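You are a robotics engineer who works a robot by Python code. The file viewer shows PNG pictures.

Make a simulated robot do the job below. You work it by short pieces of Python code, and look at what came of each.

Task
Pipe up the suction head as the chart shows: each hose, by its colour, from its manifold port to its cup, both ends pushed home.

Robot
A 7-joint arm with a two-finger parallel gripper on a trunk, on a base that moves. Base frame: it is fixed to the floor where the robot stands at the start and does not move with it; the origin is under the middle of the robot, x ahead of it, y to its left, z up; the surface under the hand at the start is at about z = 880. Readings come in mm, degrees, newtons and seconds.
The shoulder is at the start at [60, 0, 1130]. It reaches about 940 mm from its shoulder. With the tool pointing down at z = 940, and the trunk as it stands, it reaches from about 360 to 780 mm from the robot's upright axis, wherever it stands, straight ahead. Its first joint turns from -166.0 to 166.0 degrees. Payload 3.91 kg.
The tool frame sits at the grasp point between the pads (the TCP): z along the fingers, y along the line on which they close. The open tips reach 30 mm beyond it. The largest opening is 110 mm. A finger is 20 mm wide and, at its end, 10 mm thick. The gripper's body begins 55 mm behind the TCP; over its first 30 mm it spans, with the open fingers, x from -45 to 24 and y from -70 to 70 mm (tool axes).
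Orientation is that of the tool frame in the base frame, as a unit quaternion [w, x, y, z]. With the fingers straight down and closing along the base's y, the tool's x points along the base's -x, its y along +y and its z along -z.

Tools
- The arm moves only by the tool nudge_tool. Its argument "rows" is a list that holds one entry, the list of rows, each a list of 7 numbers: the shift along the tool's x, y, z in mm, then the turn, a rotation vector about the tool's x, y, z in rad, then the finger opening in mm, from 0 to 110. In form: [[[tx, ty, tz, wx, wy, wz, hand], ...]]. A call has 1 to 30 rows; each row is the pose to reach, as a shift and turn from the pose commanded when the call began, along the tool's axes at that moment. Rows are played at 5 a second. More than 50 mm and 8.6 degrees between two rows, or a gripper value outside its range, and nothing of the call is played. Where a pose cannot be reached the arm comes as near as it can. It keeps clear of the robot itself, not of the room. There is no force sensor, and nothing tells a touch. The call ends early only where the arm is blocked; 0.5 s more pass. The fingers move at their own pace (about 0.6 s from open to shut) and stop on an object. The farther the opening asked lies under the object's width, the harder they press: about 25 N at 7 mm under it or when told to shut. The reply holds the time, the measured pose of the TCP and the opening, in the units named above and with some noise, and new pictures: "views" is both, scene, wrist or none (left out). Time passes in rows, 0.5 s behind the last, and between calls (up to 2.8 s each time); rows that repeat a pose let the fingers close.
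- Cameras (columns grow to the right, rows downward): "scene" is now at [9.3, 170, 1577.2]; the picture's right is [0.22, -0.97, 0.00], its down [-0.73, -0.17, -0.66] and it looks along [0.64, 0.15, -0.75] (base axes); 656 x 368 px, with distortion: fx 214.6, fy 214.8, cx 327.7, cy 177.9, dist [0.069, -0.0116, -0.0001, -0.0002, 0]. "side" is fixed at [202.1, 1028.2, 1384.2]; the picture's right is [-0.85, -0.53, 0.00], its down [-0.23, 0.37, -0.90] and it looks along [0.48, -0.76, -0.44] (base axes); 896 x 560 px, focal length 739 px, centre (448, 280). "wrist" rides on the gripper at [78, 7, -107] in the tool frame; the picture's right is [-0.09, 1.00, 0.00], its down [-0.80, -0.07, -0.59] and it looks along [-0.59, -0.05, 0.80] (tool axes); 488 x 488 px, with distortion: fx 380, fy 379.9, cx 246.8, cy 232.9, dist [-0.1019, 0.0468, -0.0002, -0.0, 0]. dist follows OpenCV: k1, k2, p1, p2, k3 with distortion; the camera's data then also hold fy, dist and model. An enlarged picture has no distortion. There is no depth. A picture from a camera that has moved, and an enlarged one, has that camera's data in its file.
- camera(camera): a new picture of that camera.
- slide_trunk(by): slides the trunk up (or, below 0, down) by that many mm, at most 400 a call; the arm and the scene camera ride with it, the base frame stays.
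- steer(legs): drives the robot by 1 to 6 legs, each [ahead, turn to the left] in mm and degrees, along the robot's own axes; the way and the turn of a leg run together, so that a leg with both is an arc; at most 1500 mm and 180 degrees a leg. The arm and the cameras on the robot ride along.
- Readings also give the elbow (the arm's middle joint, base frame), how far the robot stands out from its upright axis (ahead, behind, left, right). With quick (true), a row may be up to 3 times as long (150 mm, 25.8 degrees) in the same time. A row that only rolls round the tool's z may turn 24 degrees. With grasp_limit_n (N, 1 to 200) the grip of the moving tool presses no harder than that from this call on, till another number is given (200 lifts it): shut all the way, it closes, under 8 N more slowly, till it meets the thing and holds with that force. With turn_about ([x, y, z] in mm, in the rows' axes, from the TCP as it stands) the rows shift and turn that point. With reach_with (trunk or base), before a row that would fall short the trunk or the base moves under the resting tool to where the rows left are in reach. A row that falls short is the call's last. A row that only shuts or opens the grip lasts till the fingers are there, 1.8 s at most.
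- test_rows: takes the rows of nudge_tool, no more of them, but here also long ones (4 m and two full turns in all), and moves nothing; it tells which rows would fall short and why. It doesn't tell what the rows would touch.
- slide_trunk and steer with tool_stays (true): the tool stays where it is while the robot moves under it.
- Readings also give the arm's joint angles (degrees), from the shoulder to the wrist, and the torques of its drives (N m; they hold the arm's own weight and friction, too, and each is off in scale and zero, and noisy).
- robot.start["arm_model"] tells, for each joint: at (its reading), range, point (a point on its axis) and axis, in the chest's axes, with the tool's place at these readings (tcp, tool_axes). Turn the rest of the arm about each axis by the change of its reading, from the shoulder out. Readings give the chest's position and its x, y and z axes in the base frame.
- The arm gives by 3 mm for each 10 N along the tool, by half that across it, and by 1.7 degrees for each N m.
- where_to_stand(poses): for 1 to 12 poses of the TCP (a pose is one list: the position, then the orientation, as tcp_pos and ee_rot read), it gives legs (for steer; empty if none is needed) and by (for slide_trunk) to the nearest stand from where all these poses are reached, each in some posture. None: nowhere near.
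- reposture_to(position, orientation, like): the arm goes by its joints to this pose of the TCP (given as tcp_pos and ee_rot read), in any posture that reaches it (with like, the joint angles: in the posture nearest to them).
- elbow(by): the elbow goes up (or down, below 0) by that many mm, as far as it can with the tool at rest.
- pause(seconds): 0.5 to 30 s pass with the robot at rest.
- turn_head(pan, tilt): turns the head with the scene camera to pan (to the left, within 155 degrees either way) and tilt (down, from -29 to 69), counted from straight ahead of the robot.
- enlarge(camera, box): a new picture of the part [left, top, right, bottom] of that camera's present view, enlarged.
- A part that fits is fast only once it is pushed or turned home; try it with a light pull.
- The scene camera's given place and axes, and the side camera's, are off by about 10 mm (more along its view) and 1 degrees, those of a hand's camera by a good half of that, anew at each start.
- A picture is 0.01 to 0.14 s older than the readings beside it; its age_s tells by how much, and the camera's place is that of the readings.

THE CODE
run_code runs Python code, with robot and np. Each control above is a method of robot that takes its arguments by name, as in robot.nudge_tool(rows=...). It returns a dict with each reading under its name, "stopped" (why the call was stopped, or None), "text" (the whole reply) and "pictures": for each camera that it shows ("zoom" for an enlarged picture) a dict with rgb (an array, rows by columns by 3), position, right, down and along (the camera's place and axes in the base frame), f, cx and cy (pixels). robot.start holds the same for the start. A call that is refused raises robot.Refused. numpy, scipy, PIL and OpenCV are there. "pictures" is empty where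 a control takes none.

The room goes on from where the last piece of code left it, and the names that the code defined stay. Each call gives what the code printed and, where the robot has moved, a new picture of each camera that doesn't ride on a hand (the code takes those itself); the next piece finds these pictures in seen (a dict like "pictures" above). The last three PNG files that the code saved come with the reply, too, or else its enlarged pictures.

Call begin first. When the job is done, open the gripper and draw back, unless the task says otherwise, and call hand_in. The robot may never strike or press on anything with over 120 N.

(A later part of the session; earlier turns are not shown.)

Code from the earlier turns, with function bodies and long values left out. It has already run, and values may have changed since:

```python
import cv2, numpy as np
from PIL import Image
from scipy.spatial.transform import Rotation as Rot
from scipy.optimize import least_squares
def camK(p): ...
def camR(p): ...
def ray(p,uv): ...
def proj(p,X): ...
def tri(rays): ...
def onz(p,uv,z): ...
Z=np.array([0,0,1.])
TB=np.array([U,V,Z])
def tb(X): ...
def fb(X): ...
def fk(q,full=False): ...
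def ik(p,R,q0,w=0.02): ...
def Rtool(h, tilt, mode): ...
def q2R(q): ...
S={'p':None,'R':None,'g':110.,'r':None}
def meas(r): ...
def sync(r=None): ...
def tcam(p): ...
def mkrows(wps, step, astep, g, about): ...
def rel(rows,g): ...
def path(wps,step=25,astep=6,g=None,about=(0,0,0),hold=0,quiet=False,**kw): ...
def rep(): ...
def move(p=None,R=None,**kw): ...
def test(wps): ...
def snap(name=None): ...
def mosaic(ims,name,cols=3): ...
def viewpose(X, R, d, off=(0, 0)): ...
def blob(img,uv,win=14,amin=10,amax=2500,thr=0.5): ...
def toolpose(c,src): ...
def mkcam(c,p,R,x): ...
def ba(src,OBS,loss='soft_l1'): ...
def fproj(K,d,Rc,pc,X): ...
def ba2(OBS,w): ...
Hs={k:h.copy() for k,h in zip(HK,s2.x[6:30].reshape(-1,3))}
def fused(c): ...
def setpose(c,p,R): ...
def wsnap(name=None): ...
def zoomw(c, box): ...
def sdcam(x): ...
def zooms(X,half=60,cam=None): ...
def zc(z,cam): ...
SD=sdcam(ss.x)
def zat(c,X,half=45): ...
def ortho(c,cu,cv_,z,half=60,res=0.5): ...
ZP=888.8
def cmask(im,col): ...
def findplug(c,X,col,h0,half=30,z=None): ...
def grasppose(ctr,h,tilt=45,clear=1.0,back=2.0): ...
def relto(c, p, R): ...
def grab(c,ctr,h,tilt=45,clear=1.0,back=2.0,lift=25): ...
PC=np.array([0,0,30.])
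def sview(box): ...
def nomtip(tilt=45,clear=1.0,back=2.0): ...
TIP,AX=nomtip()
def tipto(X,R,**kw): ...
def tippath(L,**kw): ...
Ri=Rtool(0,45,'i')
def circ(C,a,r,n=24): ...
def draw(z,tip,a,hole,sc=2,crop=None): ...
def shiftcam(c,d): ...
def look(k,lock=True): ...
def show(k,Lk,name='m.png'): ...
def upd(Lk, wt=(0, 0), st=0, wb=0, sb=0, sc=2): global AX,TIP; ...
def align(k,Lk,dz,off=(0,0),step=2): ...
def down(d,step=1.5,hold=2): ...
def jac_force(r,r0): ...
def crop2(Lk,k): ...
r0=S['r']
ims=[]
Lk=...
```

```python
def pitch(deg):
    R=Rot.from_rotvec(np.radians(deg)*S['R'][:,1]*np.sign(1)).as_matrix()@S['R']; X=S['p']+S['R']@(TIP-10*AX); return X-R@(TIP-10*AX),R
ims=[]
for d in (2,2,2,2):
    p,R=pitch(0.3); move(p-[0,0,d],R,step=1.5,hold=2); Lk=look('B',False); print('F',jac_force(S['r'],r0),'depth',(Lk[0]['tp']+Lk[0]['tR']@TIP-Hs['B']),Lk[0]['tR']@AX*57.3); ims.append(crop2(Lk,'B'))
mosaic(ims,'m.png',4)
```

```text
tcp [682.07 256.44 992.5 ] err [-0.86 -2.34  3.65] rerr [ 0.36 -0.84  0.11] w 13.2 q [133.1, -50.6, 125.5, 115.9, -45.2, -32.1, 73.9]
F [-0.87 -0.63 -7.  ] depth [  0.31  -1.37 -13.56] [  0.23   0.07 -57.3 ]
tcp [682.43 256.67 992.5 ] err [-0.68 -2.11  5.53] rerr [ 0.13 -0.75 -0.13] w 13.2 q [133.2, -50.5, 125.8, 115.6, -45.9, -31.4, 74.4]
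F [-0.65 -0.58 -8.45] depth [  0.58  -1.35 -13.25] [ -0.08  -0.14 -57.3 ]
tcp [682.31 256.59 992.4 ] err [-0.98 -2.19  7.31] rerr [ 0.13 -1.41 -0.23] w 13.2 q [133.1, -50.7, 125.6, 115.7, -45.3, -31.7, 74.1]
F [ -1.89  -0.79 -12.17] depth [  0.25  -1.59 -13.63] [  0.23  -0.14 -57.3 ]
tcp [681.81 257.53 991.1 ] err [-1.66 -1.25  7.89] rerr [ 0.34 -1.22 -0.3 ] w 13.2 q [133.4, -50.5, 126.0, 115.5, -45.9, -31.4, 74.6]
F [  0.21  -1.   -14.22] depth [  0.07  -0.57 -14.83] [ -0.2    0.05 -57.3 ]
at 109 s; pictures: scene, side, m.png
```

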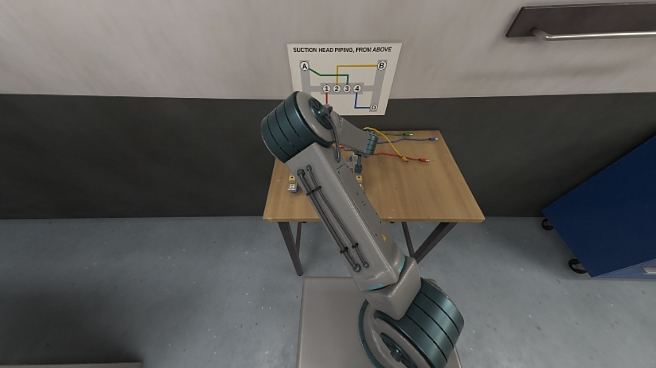

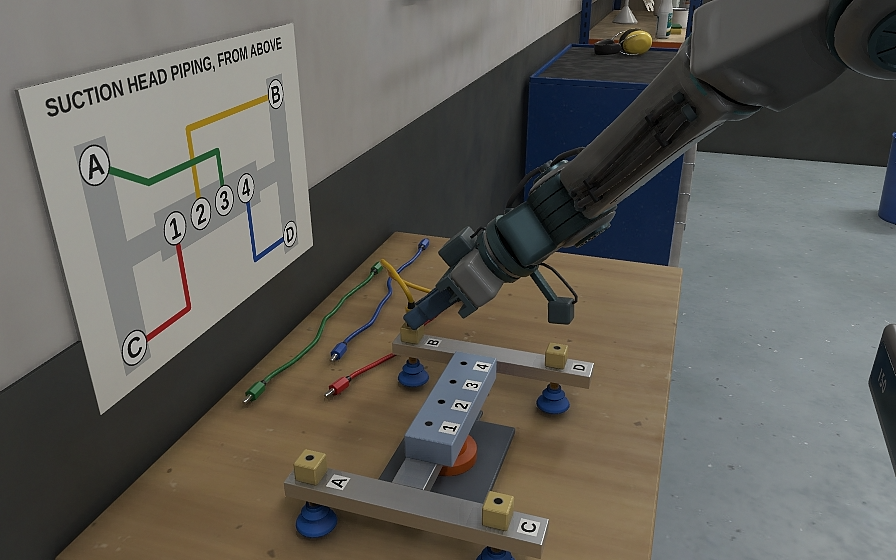

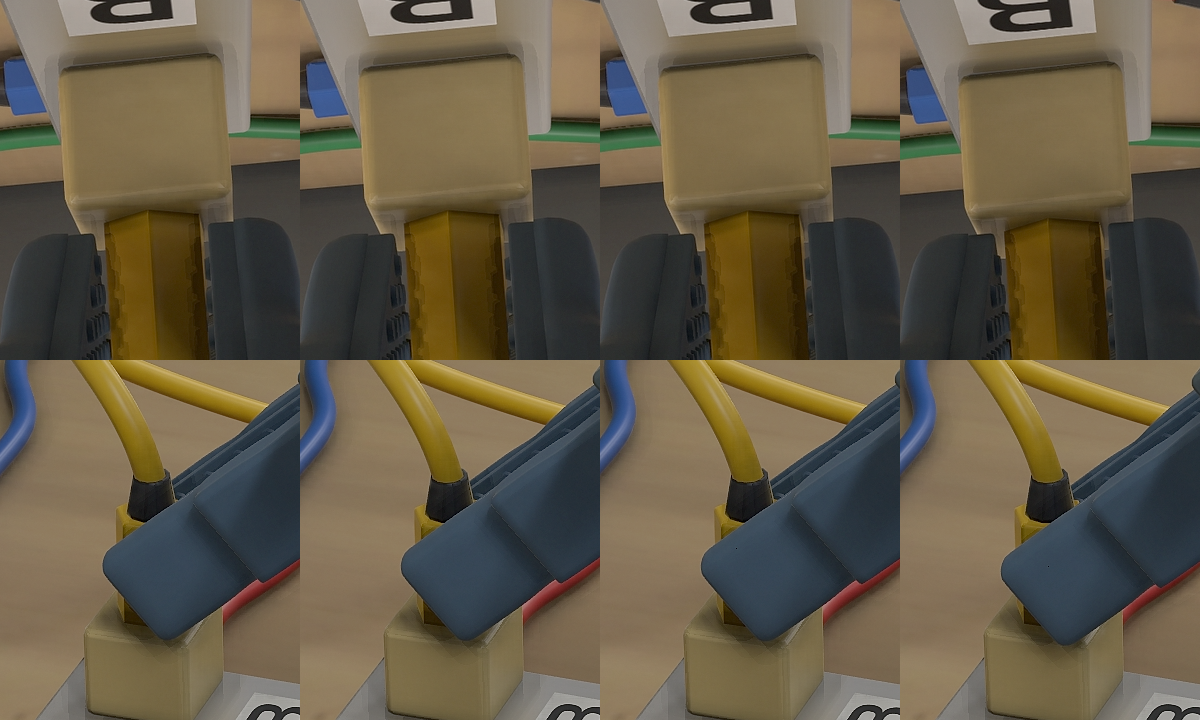

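```python
ims=[]
p,R=pitch(-1.2); move(p+[0,0,8.5],R,step=2,hold=2); Lk=look('B',False); print('F',jac_force(S['r'],r0)); ims.append(crop2(Lk,'B')); rn=S['r']
move(S['p']+[0,0,3],step=1.5,hold=2); Lk=look('B',False); print('F',jac_force(S['r'],r0)); ims.append(crop2(Lk,'B'))
move(S['p']-[0,0,3.5],step=1.5,hold=1)
move(g=30,hold=3); Lk=look('B',False); ims.append(crop2(Lk,'B'))
move(S['p']-45*S['R'][:,2],step=10,hold=1); Lk=look('B',False); ims.append(crop2(Lk,'B'))
mosaic(ims,'m.png',4); Image.fromarray(zooms(Hs['B']+[0,0,15],47)['rgb']).save('s.png')
```

```text
tcp [681.9  257.51 991.1 ] err [-0.85 -1.27 -0.12] rerr [ 0.41  0.08 -0.14] w 13.2 q [133.5, -50.2, 126.0, 115.7, -46.4, -31.3, 74.6]
F [ 0.73 -2.33  2.29]
tcp [682.1  257.46 991.4 ] err [-0.65 -1.32 -2.82] rerr [ 0.42  0.59 -0.04] w 13.2 q [133.9, -49.7, 126.4, 115.5, -47.6, -30.8, 75.2]
F [-0.49 -2.27 12.26]
tcp [682.   257.48 991.2 ] err [-0.75 -1.3   0.48] rerr [ 0.11  0.11 -0.03] w 13.2 q [133.4, -50.2, 126.0, 115.7, -46.4, -31.3, 74.5]
tcp [683.56 257.12 990.6 ] err [ 0.81 -1.66 -0.12] rerr [ 0.11  0.11 -0.03] w 30.4 q [133.5, -50.3, 126.0, 115.6, -46.4, -31.4, 74.5]
tcp [ 649.43  257.31 1021.5 ] err [-0.37 -1.6   0.14] rerr [ 0.11  0.11 -0.03] w 30.4 q [129.0, -44.0, 122.6, 121.8, -48.0, -30.2, 72.8]
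at 115 s; pictures: scene, side, m.png, s.png
```

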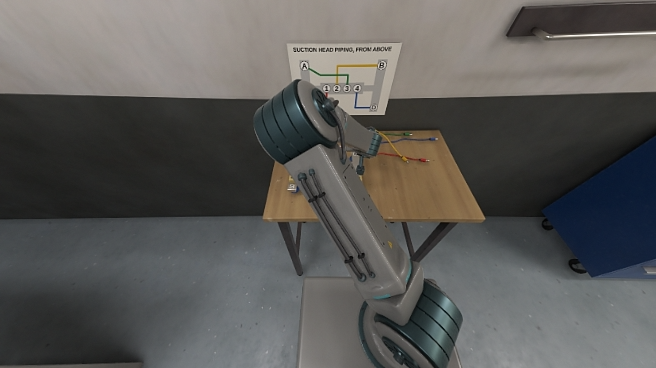

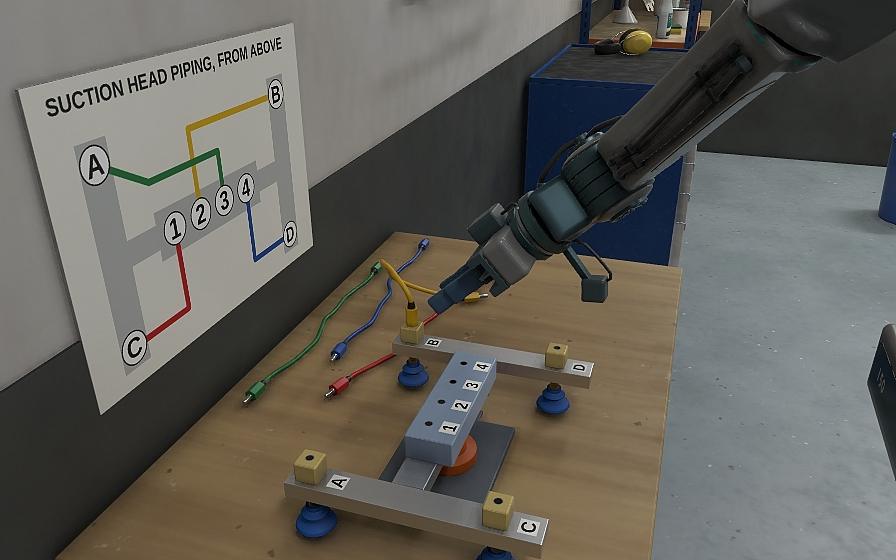

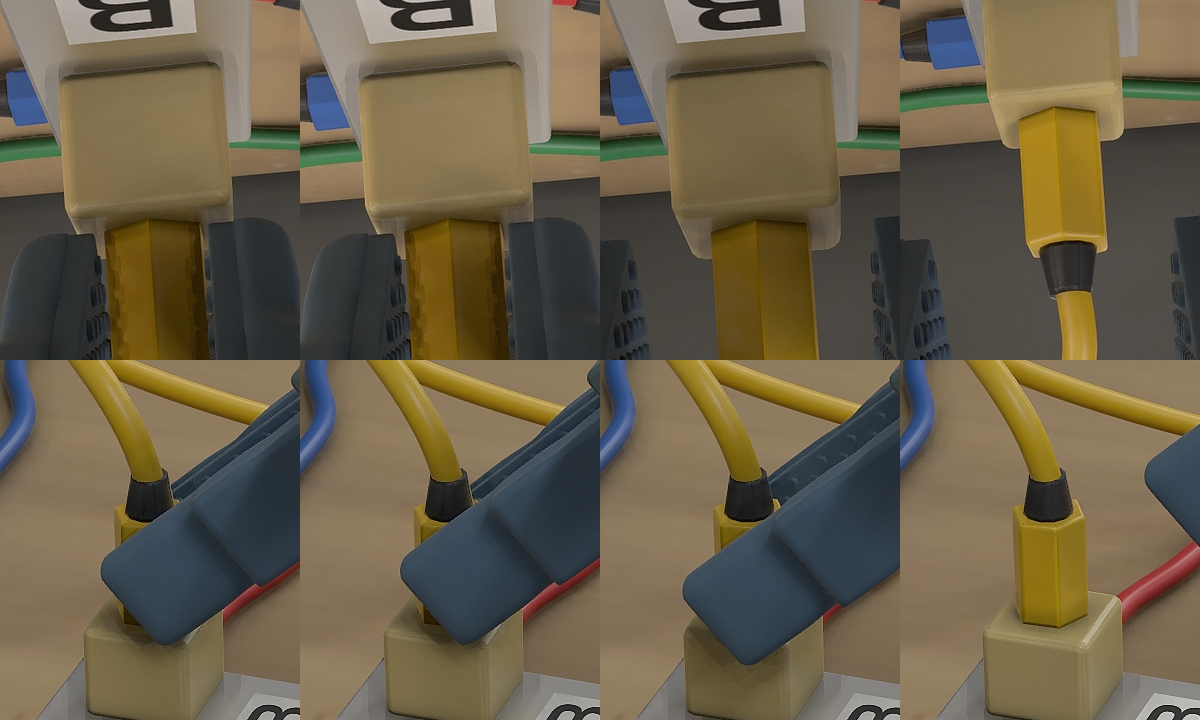

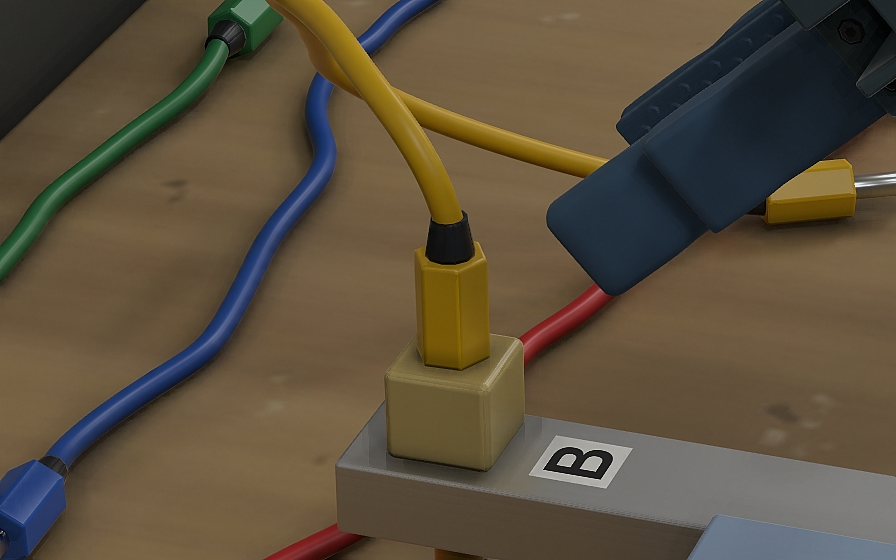

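```python
def R2q(R):
    q=Rot.from_matrix(TB.T@R).as_quat(); return [float(q[3]),*map(float,q[:3])]
def chestinv(p,R):
    r=S['r']; C=np.array(r['chest axes']).T; return C.T@(fb(p)-np.array(r['chest position'])), C.T@TB.T@R
def goodq(p,R,q0=np.array([0,25,0,100,0,50,0.])):
    return ik(*chestinv(p,R),q0)
def repost(p,R,like=None):
    if like is None: like,e=goodq(p,R); print('like',like.round(),e)
    r=robot.reposture_to(position=[float(a) for a in fb(p)],orientation=R2q(R),like=[float(a) for a in like]); S['r']=r; S['p'],S['R']=np.array(p,float),R; print(r['stopped']); rep()
move(S['p']+[-30,0,170],step=30)
R=Rtool(225,20,'g'); p=viewpose([700,50,ZP],R,380); print(p)
repost(p,R)
c=wsnap('w.png')
```

```text
tcp [ 617.92  255.55 1192.2 ] err [-1.87 -3.36  0.84] rerr [ 0.16  0.15 -0.14] w 30.4 q [109.5, -19.0, 104.7, 118.6, -114.3, -17.0, 126.1]
[ 679.61   46.61 1137.31]
like [ 10.  48.  -1.  52. -16.  91. -55.] 0.020961064088254037
None
tcp [ 681.36   46.21 1136.7 ] err [ 1.75 -0.4  -0.61] rerr [ 0.09  0.14 -0.11] w 30.4 q [10.0, 48.7, -0.7, 51.2, -15.9, 91.8, -54.8]
at 122 s; pictures: scene, side, w.png
```

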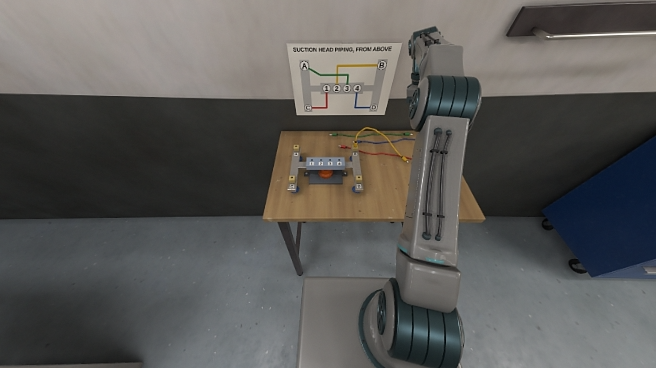

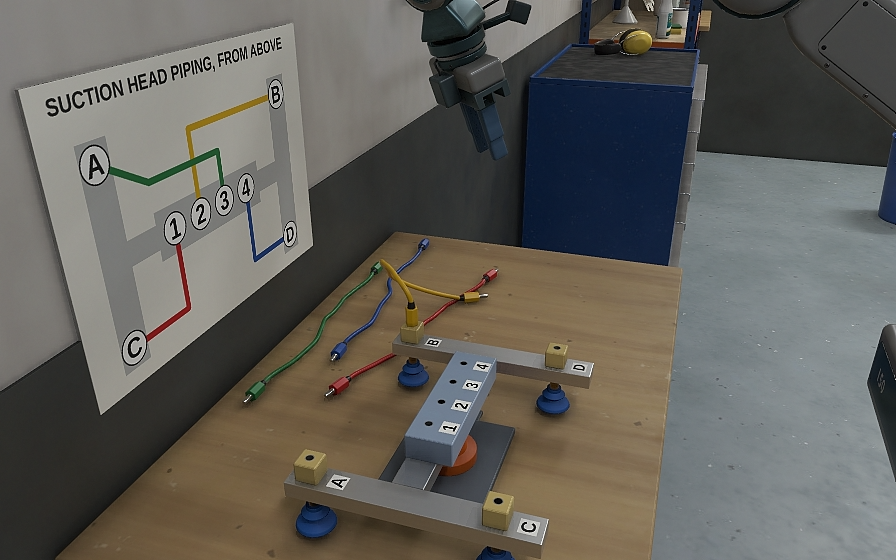

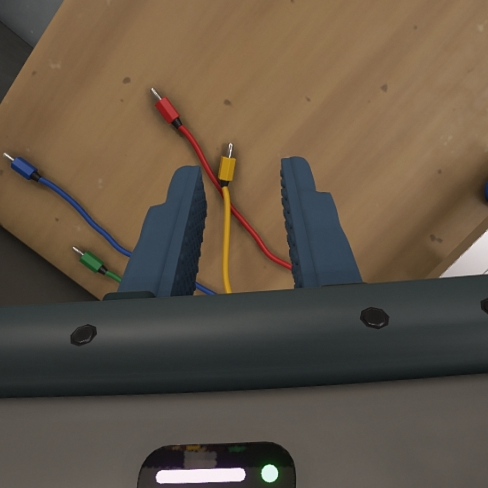

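```python
X,e=tri([ray(c,(227,169)),ray(SD,(472,297))]); print(X,e)
r=robot.steer(legs=[[120,0]],tool_stays=True); print(r['text']); sync()
PV=[]
for h,t,d in [(212,35,230),(260,15,230)]:
    R=Rtool(h,t,'g'); move(viewpose(X,R,d),R,hold=2); c=wsnap(); PV.append(zat(c,X,65))
zz=zooms(X,47)
mosaic([z['rgb'] for z in PV]+[zz['rgb'][40:528,204:692]],'m.png')
```

```text
[701.66  32.96 887.63] [np.float64(0.5802635796101749), np.float64(0.5802635796103566)]
time_s: 124.8
tcp_pos: [648.7, 195.9, 1137.2]
ee_rot: [-0.153, -0.475, 0.863, -0.082]
gripper_width: 30.4
joint angles: [11.6, 28.0, -1.3, 87.7, -16.8, 75.9, -52.4]
joint torques: [0.76, -19.13, 0.37, -7.17, -0.3, 0.31, 0.01]
elbow: [356.9, 259.9, 1445.5]
trunk travel left (down, up): [-575.0, 35.0]
robot x, y, heading: [82.1, 243.8, 12.5]
stands out: [641.0, 250.0, 258.0, 258.0]
chest position: [86.6, 242.5, 1129.8]
chest axes: [[0.9766, 0.2152, 0.0002], [-0.2152, 0.9766, 0.0], [-0.0002, 0.0, 1.0]]
head pan, tilt: [-0.1, 49.9]
tcp [725.19  52.92 983.  ] err [ 0.4   0.19 -0.3 ] rerr [-0.07  0.05  0.18] w 30.4 q [5.6, 53.9, -5.5, 72.0, -18.6, 81.7, -35.3]
tcp [696.62  28.32 987.6 ] err [ 0.18 -1.06 -0.22] rerr [-0.17 -0.22  0.06] w 30.4 q [19.4, 36.6, 6.7, 100.0, -27.1, 45.5, -75.2]
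at 130 s; pictures: scene, side, m.png
```

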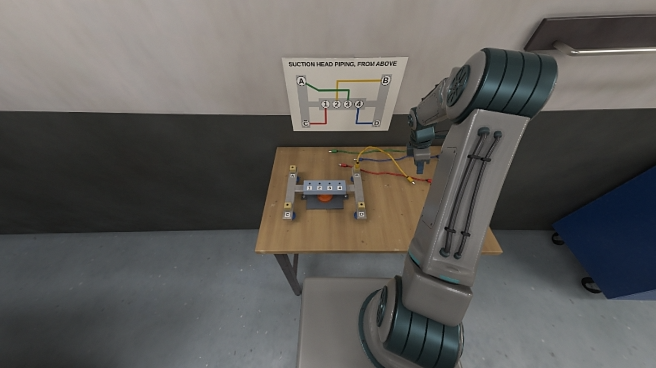

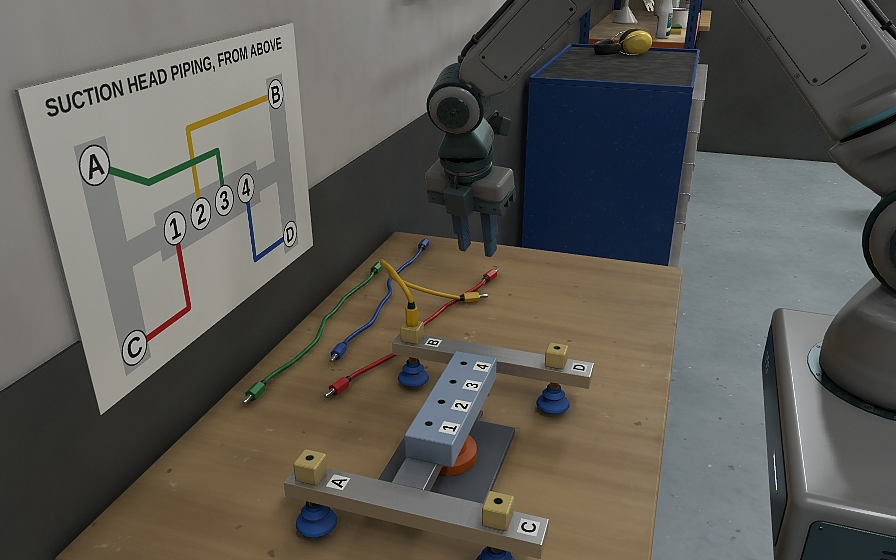

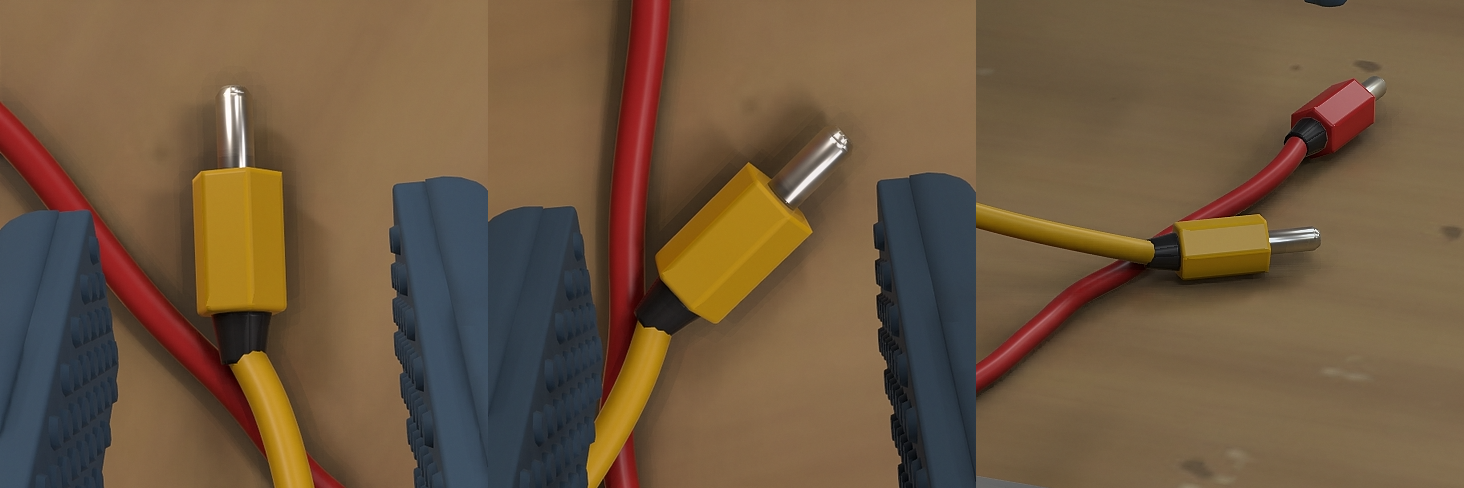

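```python
ctr,h,im=findplug(PV[0],X,'y',210)
p,R=grasppose(ctr,h,back=-15)
path([(p+[0,0,60],R),(p+[0,0,25],R)],g=21,hold=2)
c=wsnap(); z=zat(c,ctr,70); ctr,h,im2=findplug(z,ctr,'y',h)
mosaic([im,z['rgb'],im2],'m.png')
```

```text
plug [701.12  31.88 888.8 ] h 209.9 size 23.034433 14.463401
tcp [704.2   34.88 936.1 ] err [ 1.09  1.86 -0.48] rerr [-0.14  0.11  0.29] w 21.5 q [4.5, 61.5, -8.7, 69.5, -20.8, 85.4, -33.4]
plug [701.37  32.24 888.8 ] h 209.7 size 22.961931 14.388024
at 133 s; pictures: scene, side, m.png
```

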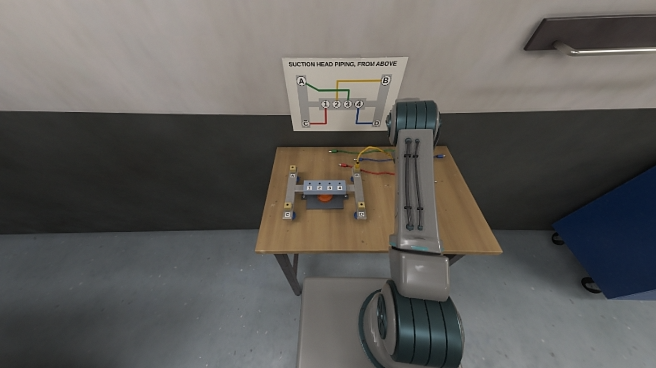

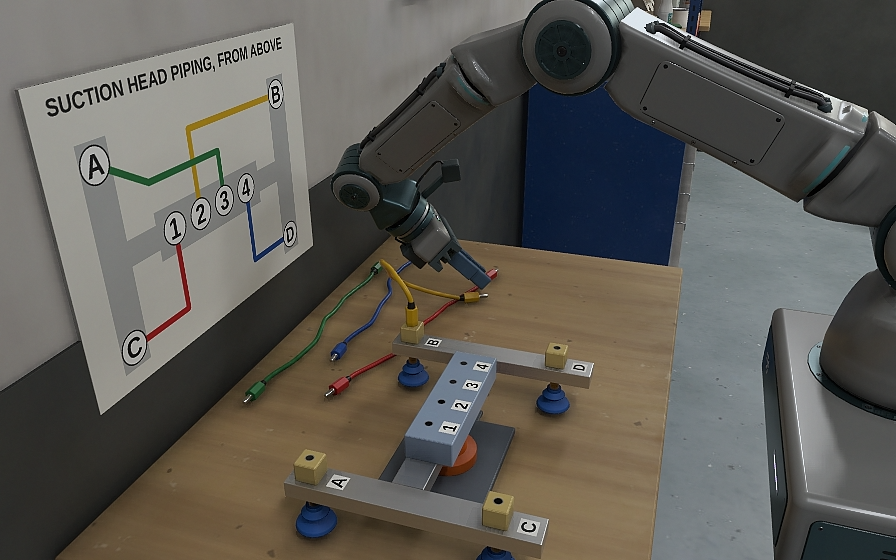

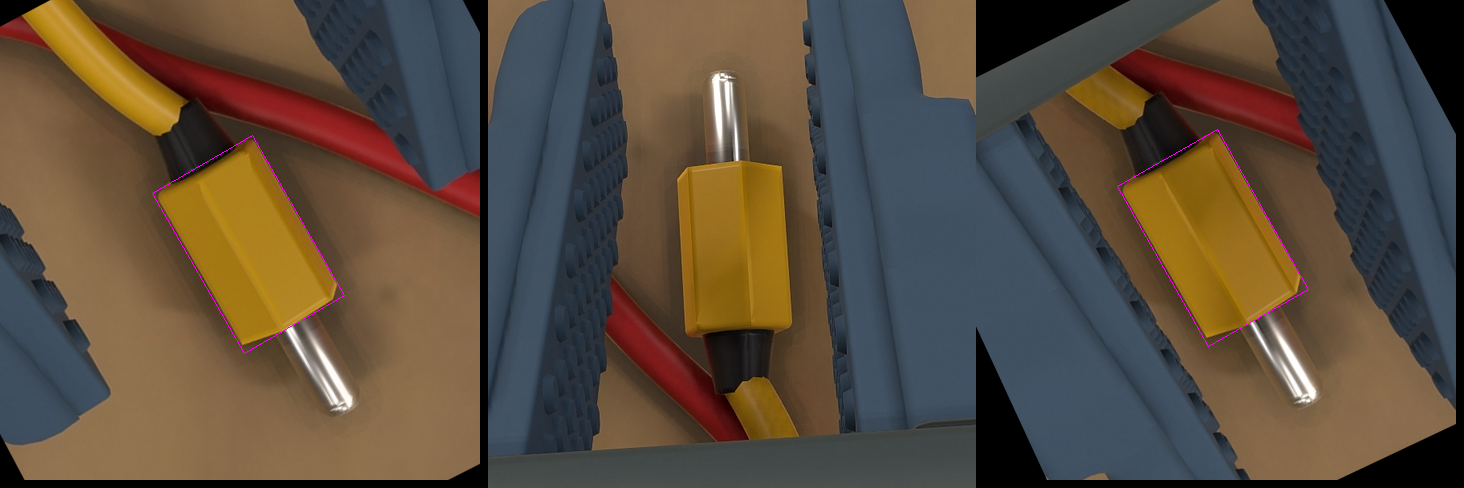

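```python
G=grab(c,ctr,h,back=-9,lift=6)
off=S['p']-grasppose(ctr,h,back=-9)[0]; print(off)
if 11<S['r']['gripper_width']<15.5:
    tgt=np.array([650,15,ZP]); p,R=grasppose(tgt,240,back=-9)
    move(p+off,R,step=8,astep=4,about=PC); move(S['p']-[0,0,6],step=3,hold=3)
    move(g=30,hold=4)
    p,R=grasppose(tgt,240); path([(S['p']+[0,0,30],S['R']),(p+[0,0,35],R)],hold=2,step=15)
    c=wsnap(); z=zat(c,tgt,70); ctr,h,im=findplug(z,tgt,'y',240)
    mosaic([c['rgb'],z['rgb'],im],'m2.png')
```

```text
tcp [707.79  34.88 912.8 ] err [ 0.19 -0.22  0.48] rerr [-0.25  0.18  0.25] w 21.5 q [4.7, 64.4, -8.5, 67.5, -20.3, 84.7, -32.5]
[0.66, -26.35, -0.71, -6.11, -0.43, 0.74, 0.04]
tcp [707.91  34.95 912.9 ] err [ 0.31 -0.15  0.58] rerr [-0.25  0.18  0.25] w 13.6 q [4.7, 64.5, -8.5, 67.5, -20.3, 84.8, -32.5]
tcp [706.8   35.51 918.1 ] err [-0.8   0.42 -0.22] rerr [-0.25  0.18  0.25] w 13.6 q [4.7, 63.8, -8.6, 67.7, -20.4, 85.2, -32.8]
[-0.97 -1.25  6.74]
tcp [656.36  18.83 917.9 ] err [ 3.18 -2.09 -0.42] rerr [-0.09  0.15  0.06] w 13.6 q [-0.6, 51.4, -10.8, 97.4, -39.6, 58.3, -38.7]
tcp [655.06  19.44 912.7 ] err [ 1.89 -1.48  0.38] rerr [-0.12  0.07  0.27] w 13.6 q [-0.7, 52.0, -10.8, 97.5, -39.7, 57.7, -38.3]
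tcp [655.18  19.52 912.6 ] err [ 2.01 -1.41  0.28] rerr [-0.12  0.07  0.27] w 30.6 q [-0.7, 52.0, -10.8, 97.5, -39.7, 57.7, -38.3]
tcp [660.07  30.91 947.2 ] err [ 0.43 -0.79  0.62] rerr [-0.2   0.15  0.16] w 30.6 q [-1.6, 48.3, -10.2, 97.2, -38.6, 61.6, -40.2]
plug [650.99  13.47 888.8 ] h 228.5 size 23.877867 13.381112
at 143 s; pictures: scene, side, m.png, m2.png
```

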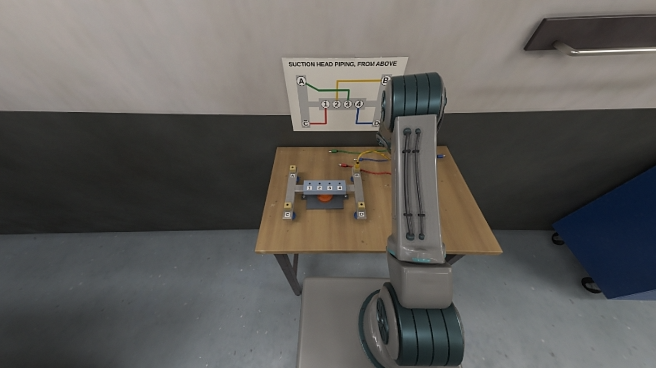

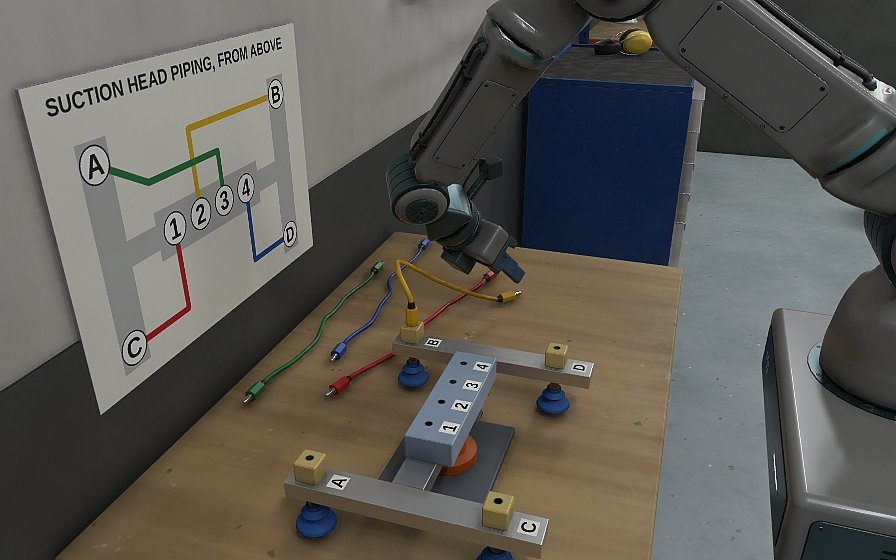

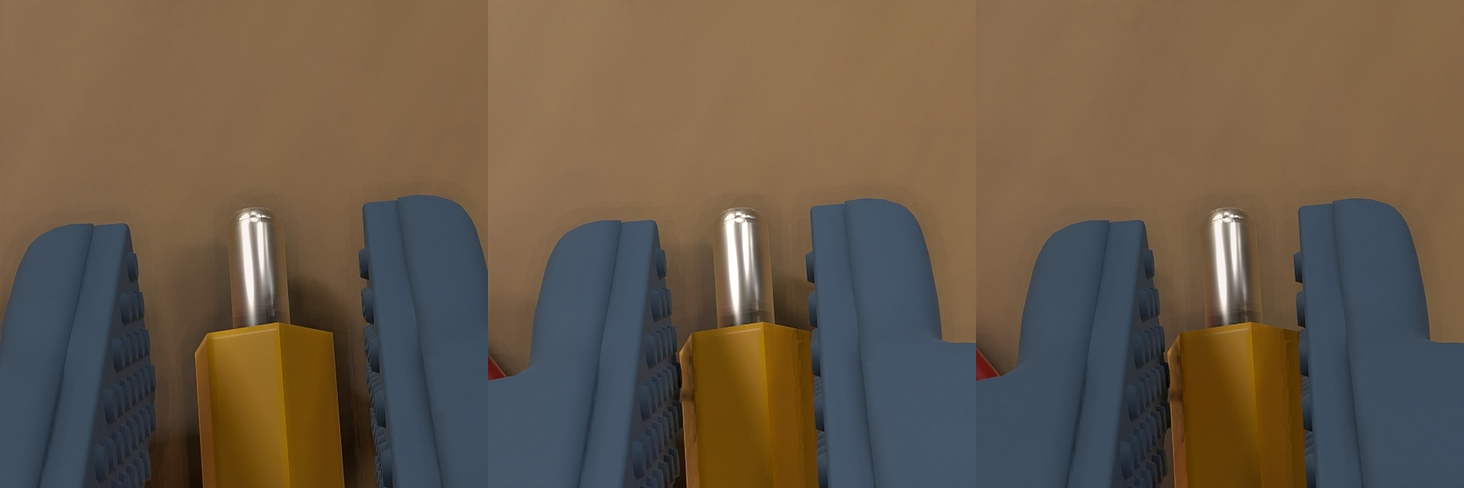

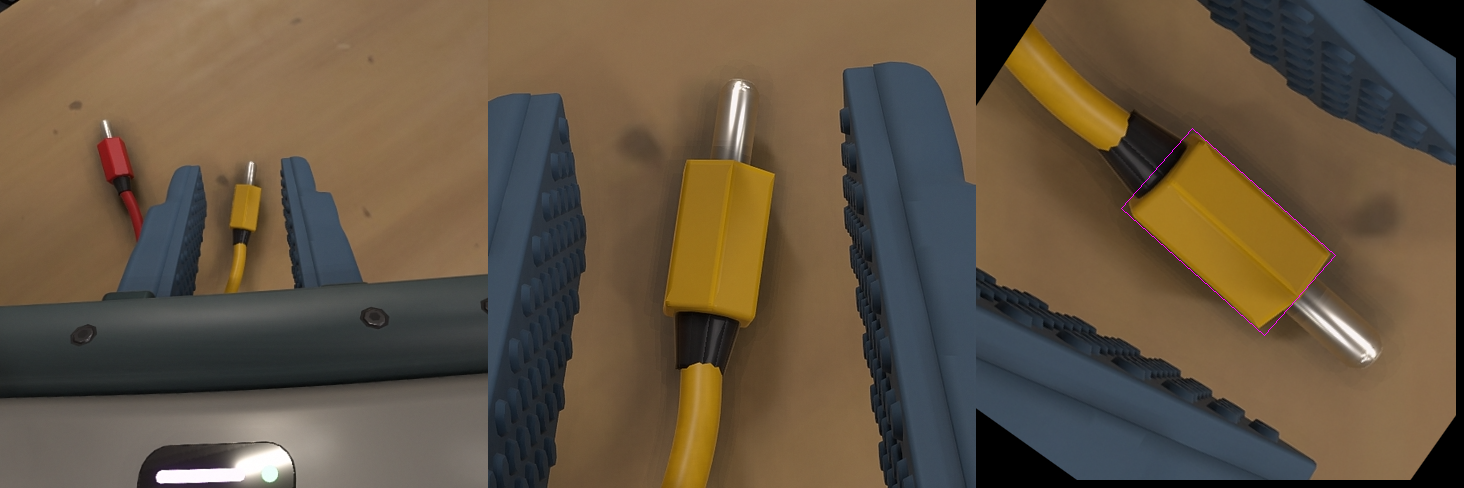

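```python
p,R=grasppose(ctr,h); move(p+[0,0,30],R,hold=2,about=PC); c=wsnap(); z=zat(c,ctr,70); ctr,h,im=findplug(z,ctr,'y',h)
G=grab(c,ctr,h)
TIP,AX=nomtip()
assert 12<S['r']['gripper_width']<14.5
tippath([([615,60,1000],Rtool(h-10,0,'g'))],step=15,astep=5,hold=1)
r=robot.steer(legs=[[-180,0]],tool_stays=True); print(r['stopped'],r['robot x, y, heading']); sync(); rep()
```

```text
tcp [664.56  28.13 942.6 ] err [0.79 0.22 1.02] rerr [-0.2   0.26  0.16] w 30.6 q [0.7, 52.0, -10.0, 89.9, -31.6, 68.8, -38.2]
plug [651.78  13.78 888.8 ] h 228.4 size 24.000145 13.723267
tcp [665.45  27.1  908.6 ] err [ 1.49 -0.62 -1.66] rerr [-0.12  0.13  0.04] w 30.6 q [1.1, 55.5, -9.8, 89.1, -31.4, 66.2, -36.6]
[0.6, -23.67, -1.19, -4.87, -0.44, 0.69, 0.02]
tcp [665.57  27.18 908.4 ] err [ 1.61 -0.54 -1.86] rerr [-0.12  0.13  0.04] w 13.6 q [1.1, 55.5, -9.8, 89.0, -31.4, 66.2, -36.6]
tcp [664.78  26.85 934.2 ] err [ 0.82 -0.87 -1.06] rerr [-0.12  0.13  0.04] w 13.6 q [1.0, 52.6, -9.9, 89.9, -31.4, 67.9, -37.8]
tcp [ 628.18   69.27 1048.6 ] err [ 1.26 -0.17  1.18] rerr [ 0.14 -0.09  0.07] w 13.6 q [22.1, 21.9, 4.3, 112.1, -2.1, 46.1, -55.7]
None [-91.7, 205.5, 12.3]
tcp [ 628.29   68.83 1046.9 ] err [0. 0. 0.] rerr [0. 0. 0.] w 13.6 q [15.7, 45.2, 4.5, 70.8, -3.6, 64.2, -50.1]
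at 157 s; pictures: scene, side, m.png
```

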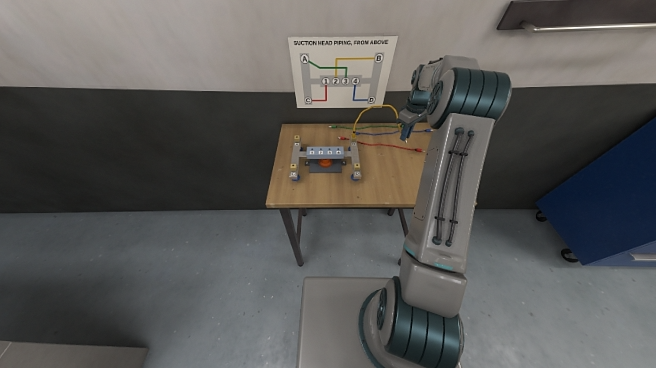

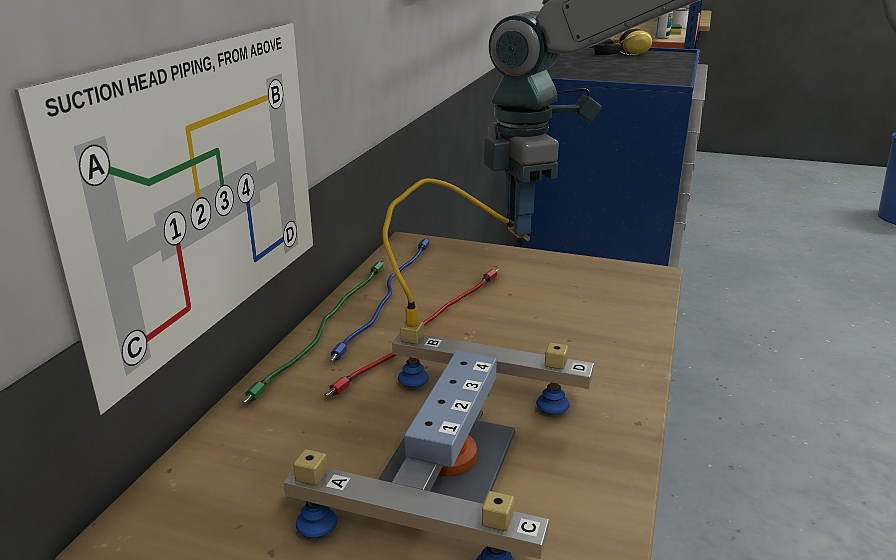

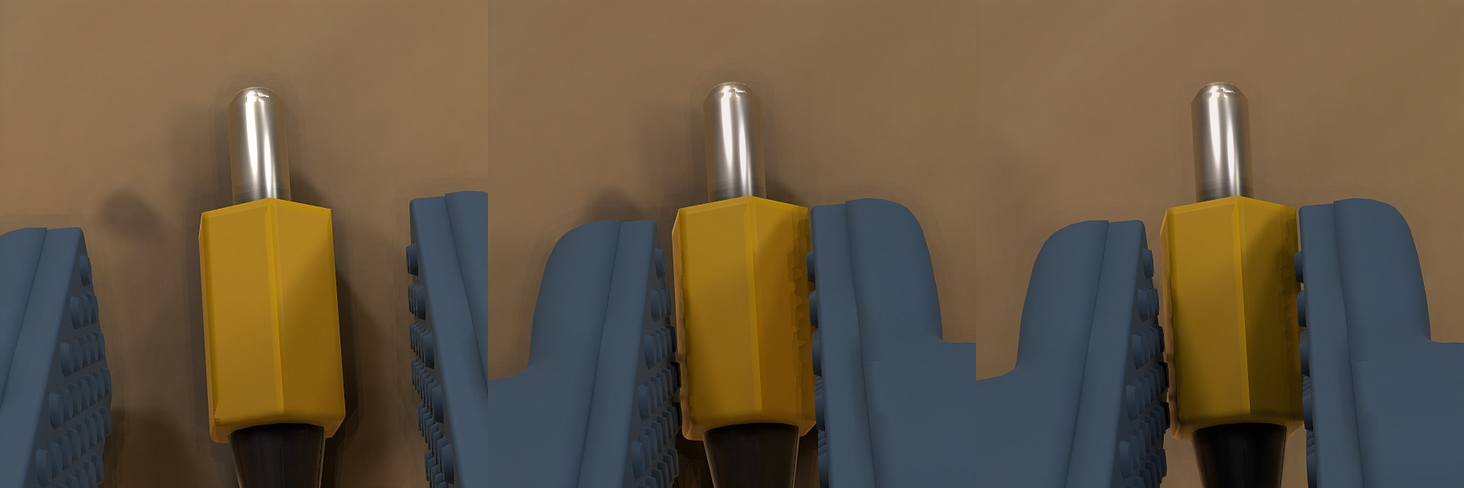

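```python
ims=[]
tippath([([590,150,1025],Rtool(20,35,'i')),([580,260,1025],Ri)],step=15,astep=4,hold=2); ims.append(sview([250,100,730,400]))
tippath([([600,350,1015],Ri),(Hs['2']+[0,0,25],Ri)],step=12,astep=4,hold=2); ims.append(sview([250,150,730,450]))
mosaic(ims,'m.png',2); c=wsnap('w.png')
```

```text
tcp [ 556.26  260.96 1067.9 ] err [-0.96  0.96 -1.38] rerr [-0.23 -0.21  0.09] w 13.5 q [10.2, 20.3, 19.5, 125.3, 45.6, -14.3, -44.4]
tcp [ 596.93  401.1  1037.  ] err [-0.99  1.03 -0.46] rerr [-0.23 -0.21  0.09] w 13.5 q [-12.8, 31.5, 13.3, 111.7, 73.1, -22.7, -59.9]
at 164 s; pictures: scene, side, m.png, w.png
```

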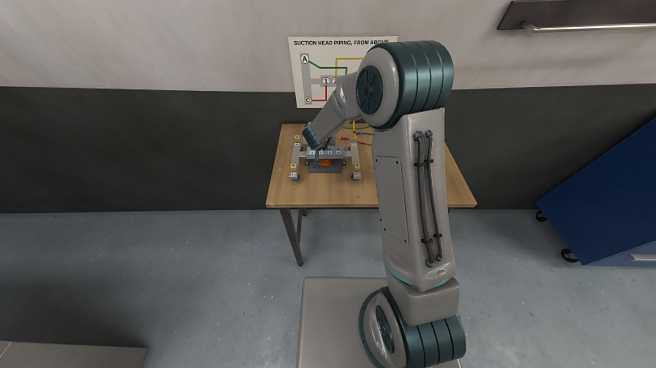

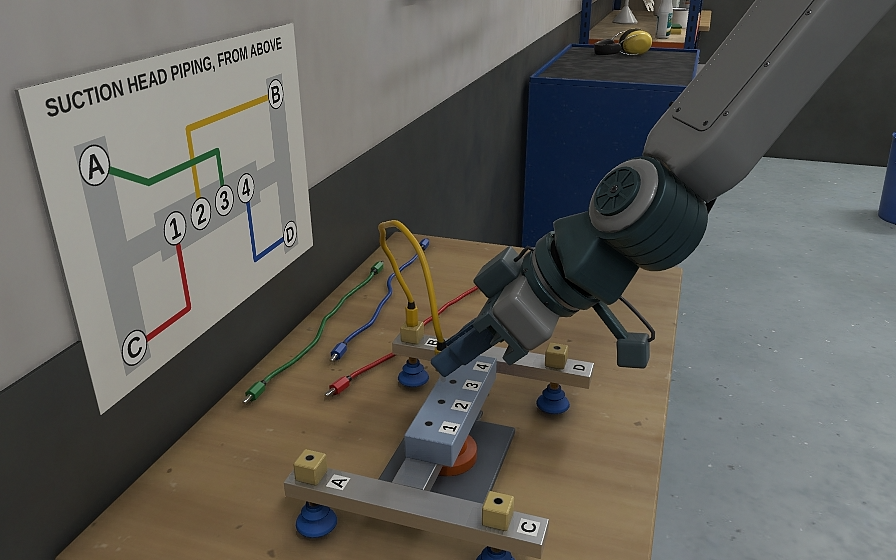

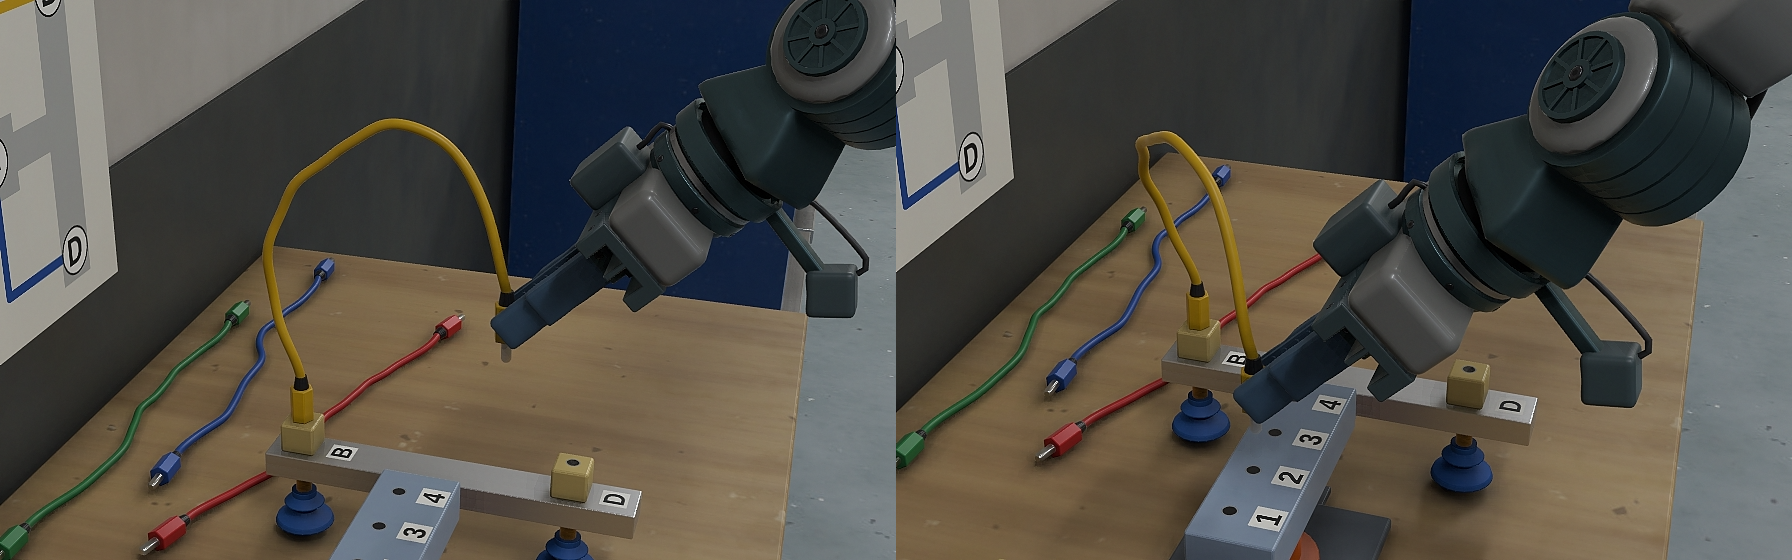

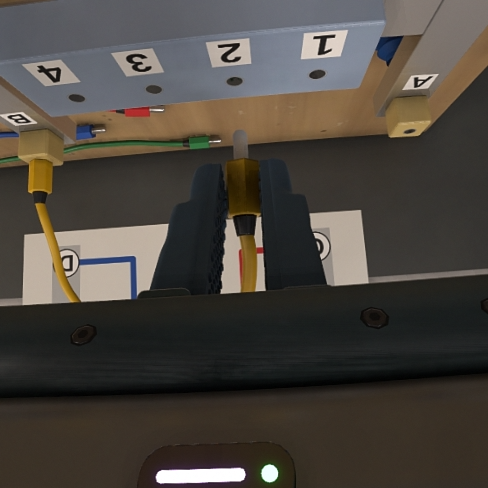

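```python
tipto(Hs['2']+[0,0,8],Ri,step=6,hold=3)
Lk=look('2'); show('2',Lk)
```

```text
tcp [ 596.64  400.76 1020.7 ] err [-1.28  0.69  0.24] rerr [-0.23 -0.21  0.09] w 13.5 q [-12.2, 33.5, 14.1, 112.2, 68.0, -24.0, -55.0]
hole lock shift [-0.49 -0.14 -0.98]
tip-hole [-1.16  0.84  6.66] axis [ 0. -0. -1.]
at 166 s; pictures: scene, side, m.png
```

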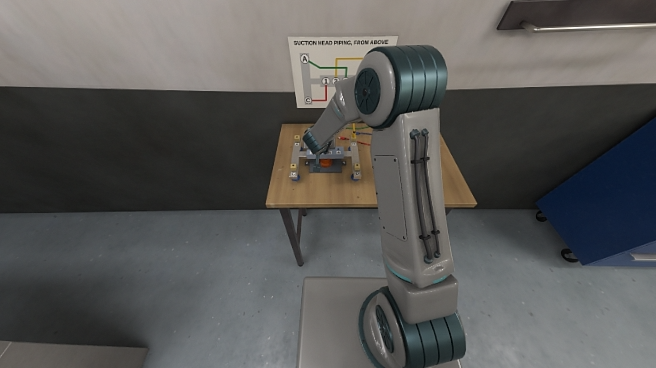

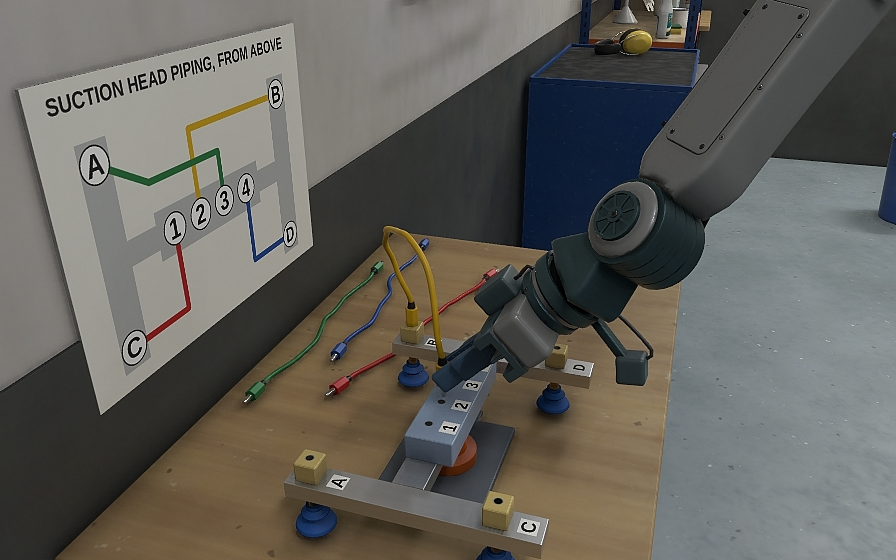

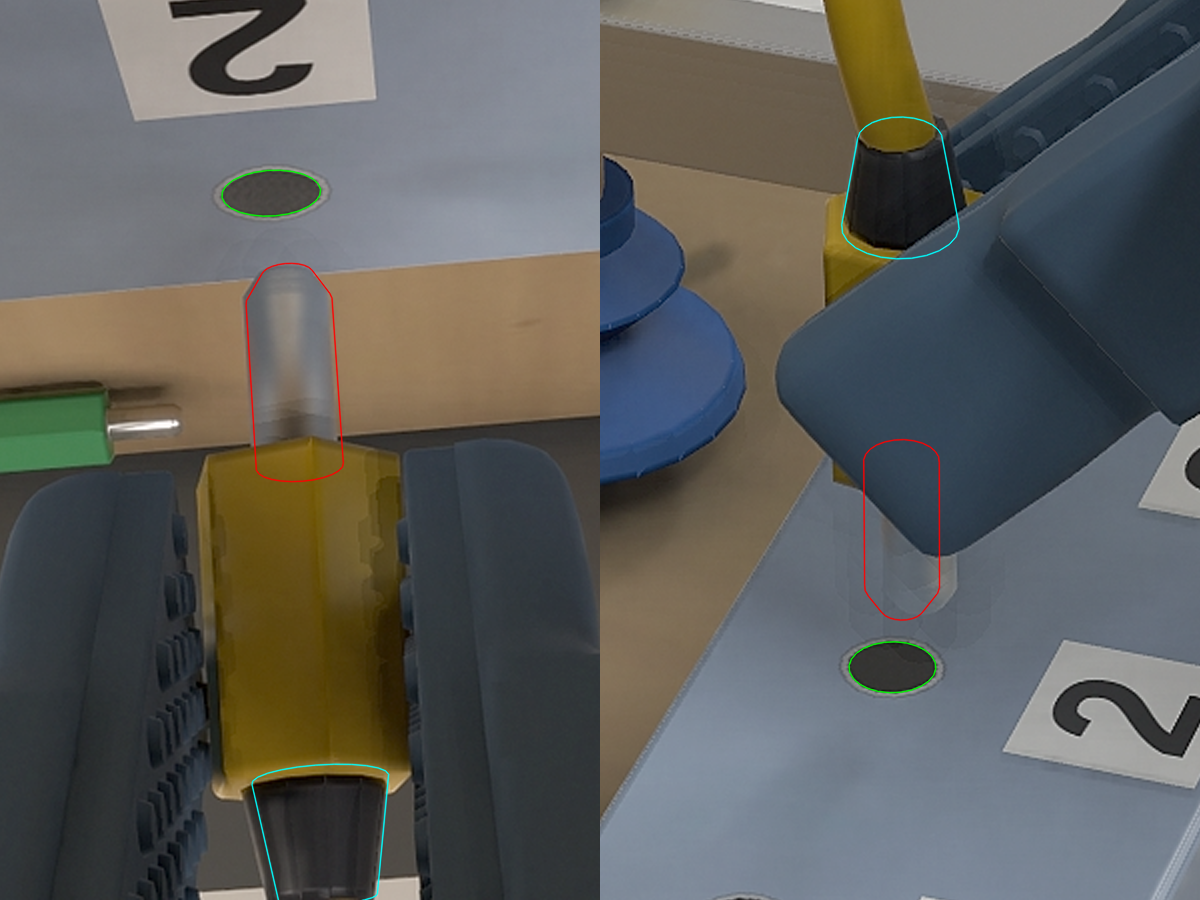

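```python
upd(Lk,wt=(-3,3),st=17.5,wb=-3,sb=3)
align('2',Lk,2.5); Lk=look('2',False); show('2',Lk,'a.png')
down(7); r0=S['r']; Lk=look('2',False); show('2',Lk,'b.png')
```

```text
TIP [15.7  -0.14 45.76] AX [0.73 0.   0.68] world axis [ -2.93  -0.31 -99.96]
tcp [ 598.61  400.4  1013.8 ] err [-0.73  1.17 -1.04] rerr [ 0.01  0.19 -0.05] w 13.5 q [-11.0, 34.5, 15.5, 112.8, 62.0, -25.8, -49.5]
tip-hole [0.33 0.68 3.08] axis [-0.  0. -1.]
tcp [ 598.65  399.68 1007.9 ] err [-0.69  0.44  0.06] rerr [-0.02 -0.07 -0.05] w 13.6 q [-10.6, 35.3, 15.9, 112.9, 60.4, -26.4, -48.0]
tq [0.82, -18.19, 2.06, -5.32, -0.21, -0.34, 0.08]
tip-hole [ 0.95  0.14 -2.9 ] axis [-0.  0. -1.]
at 168 s; pictures: scene, side, a.png, b.png
```

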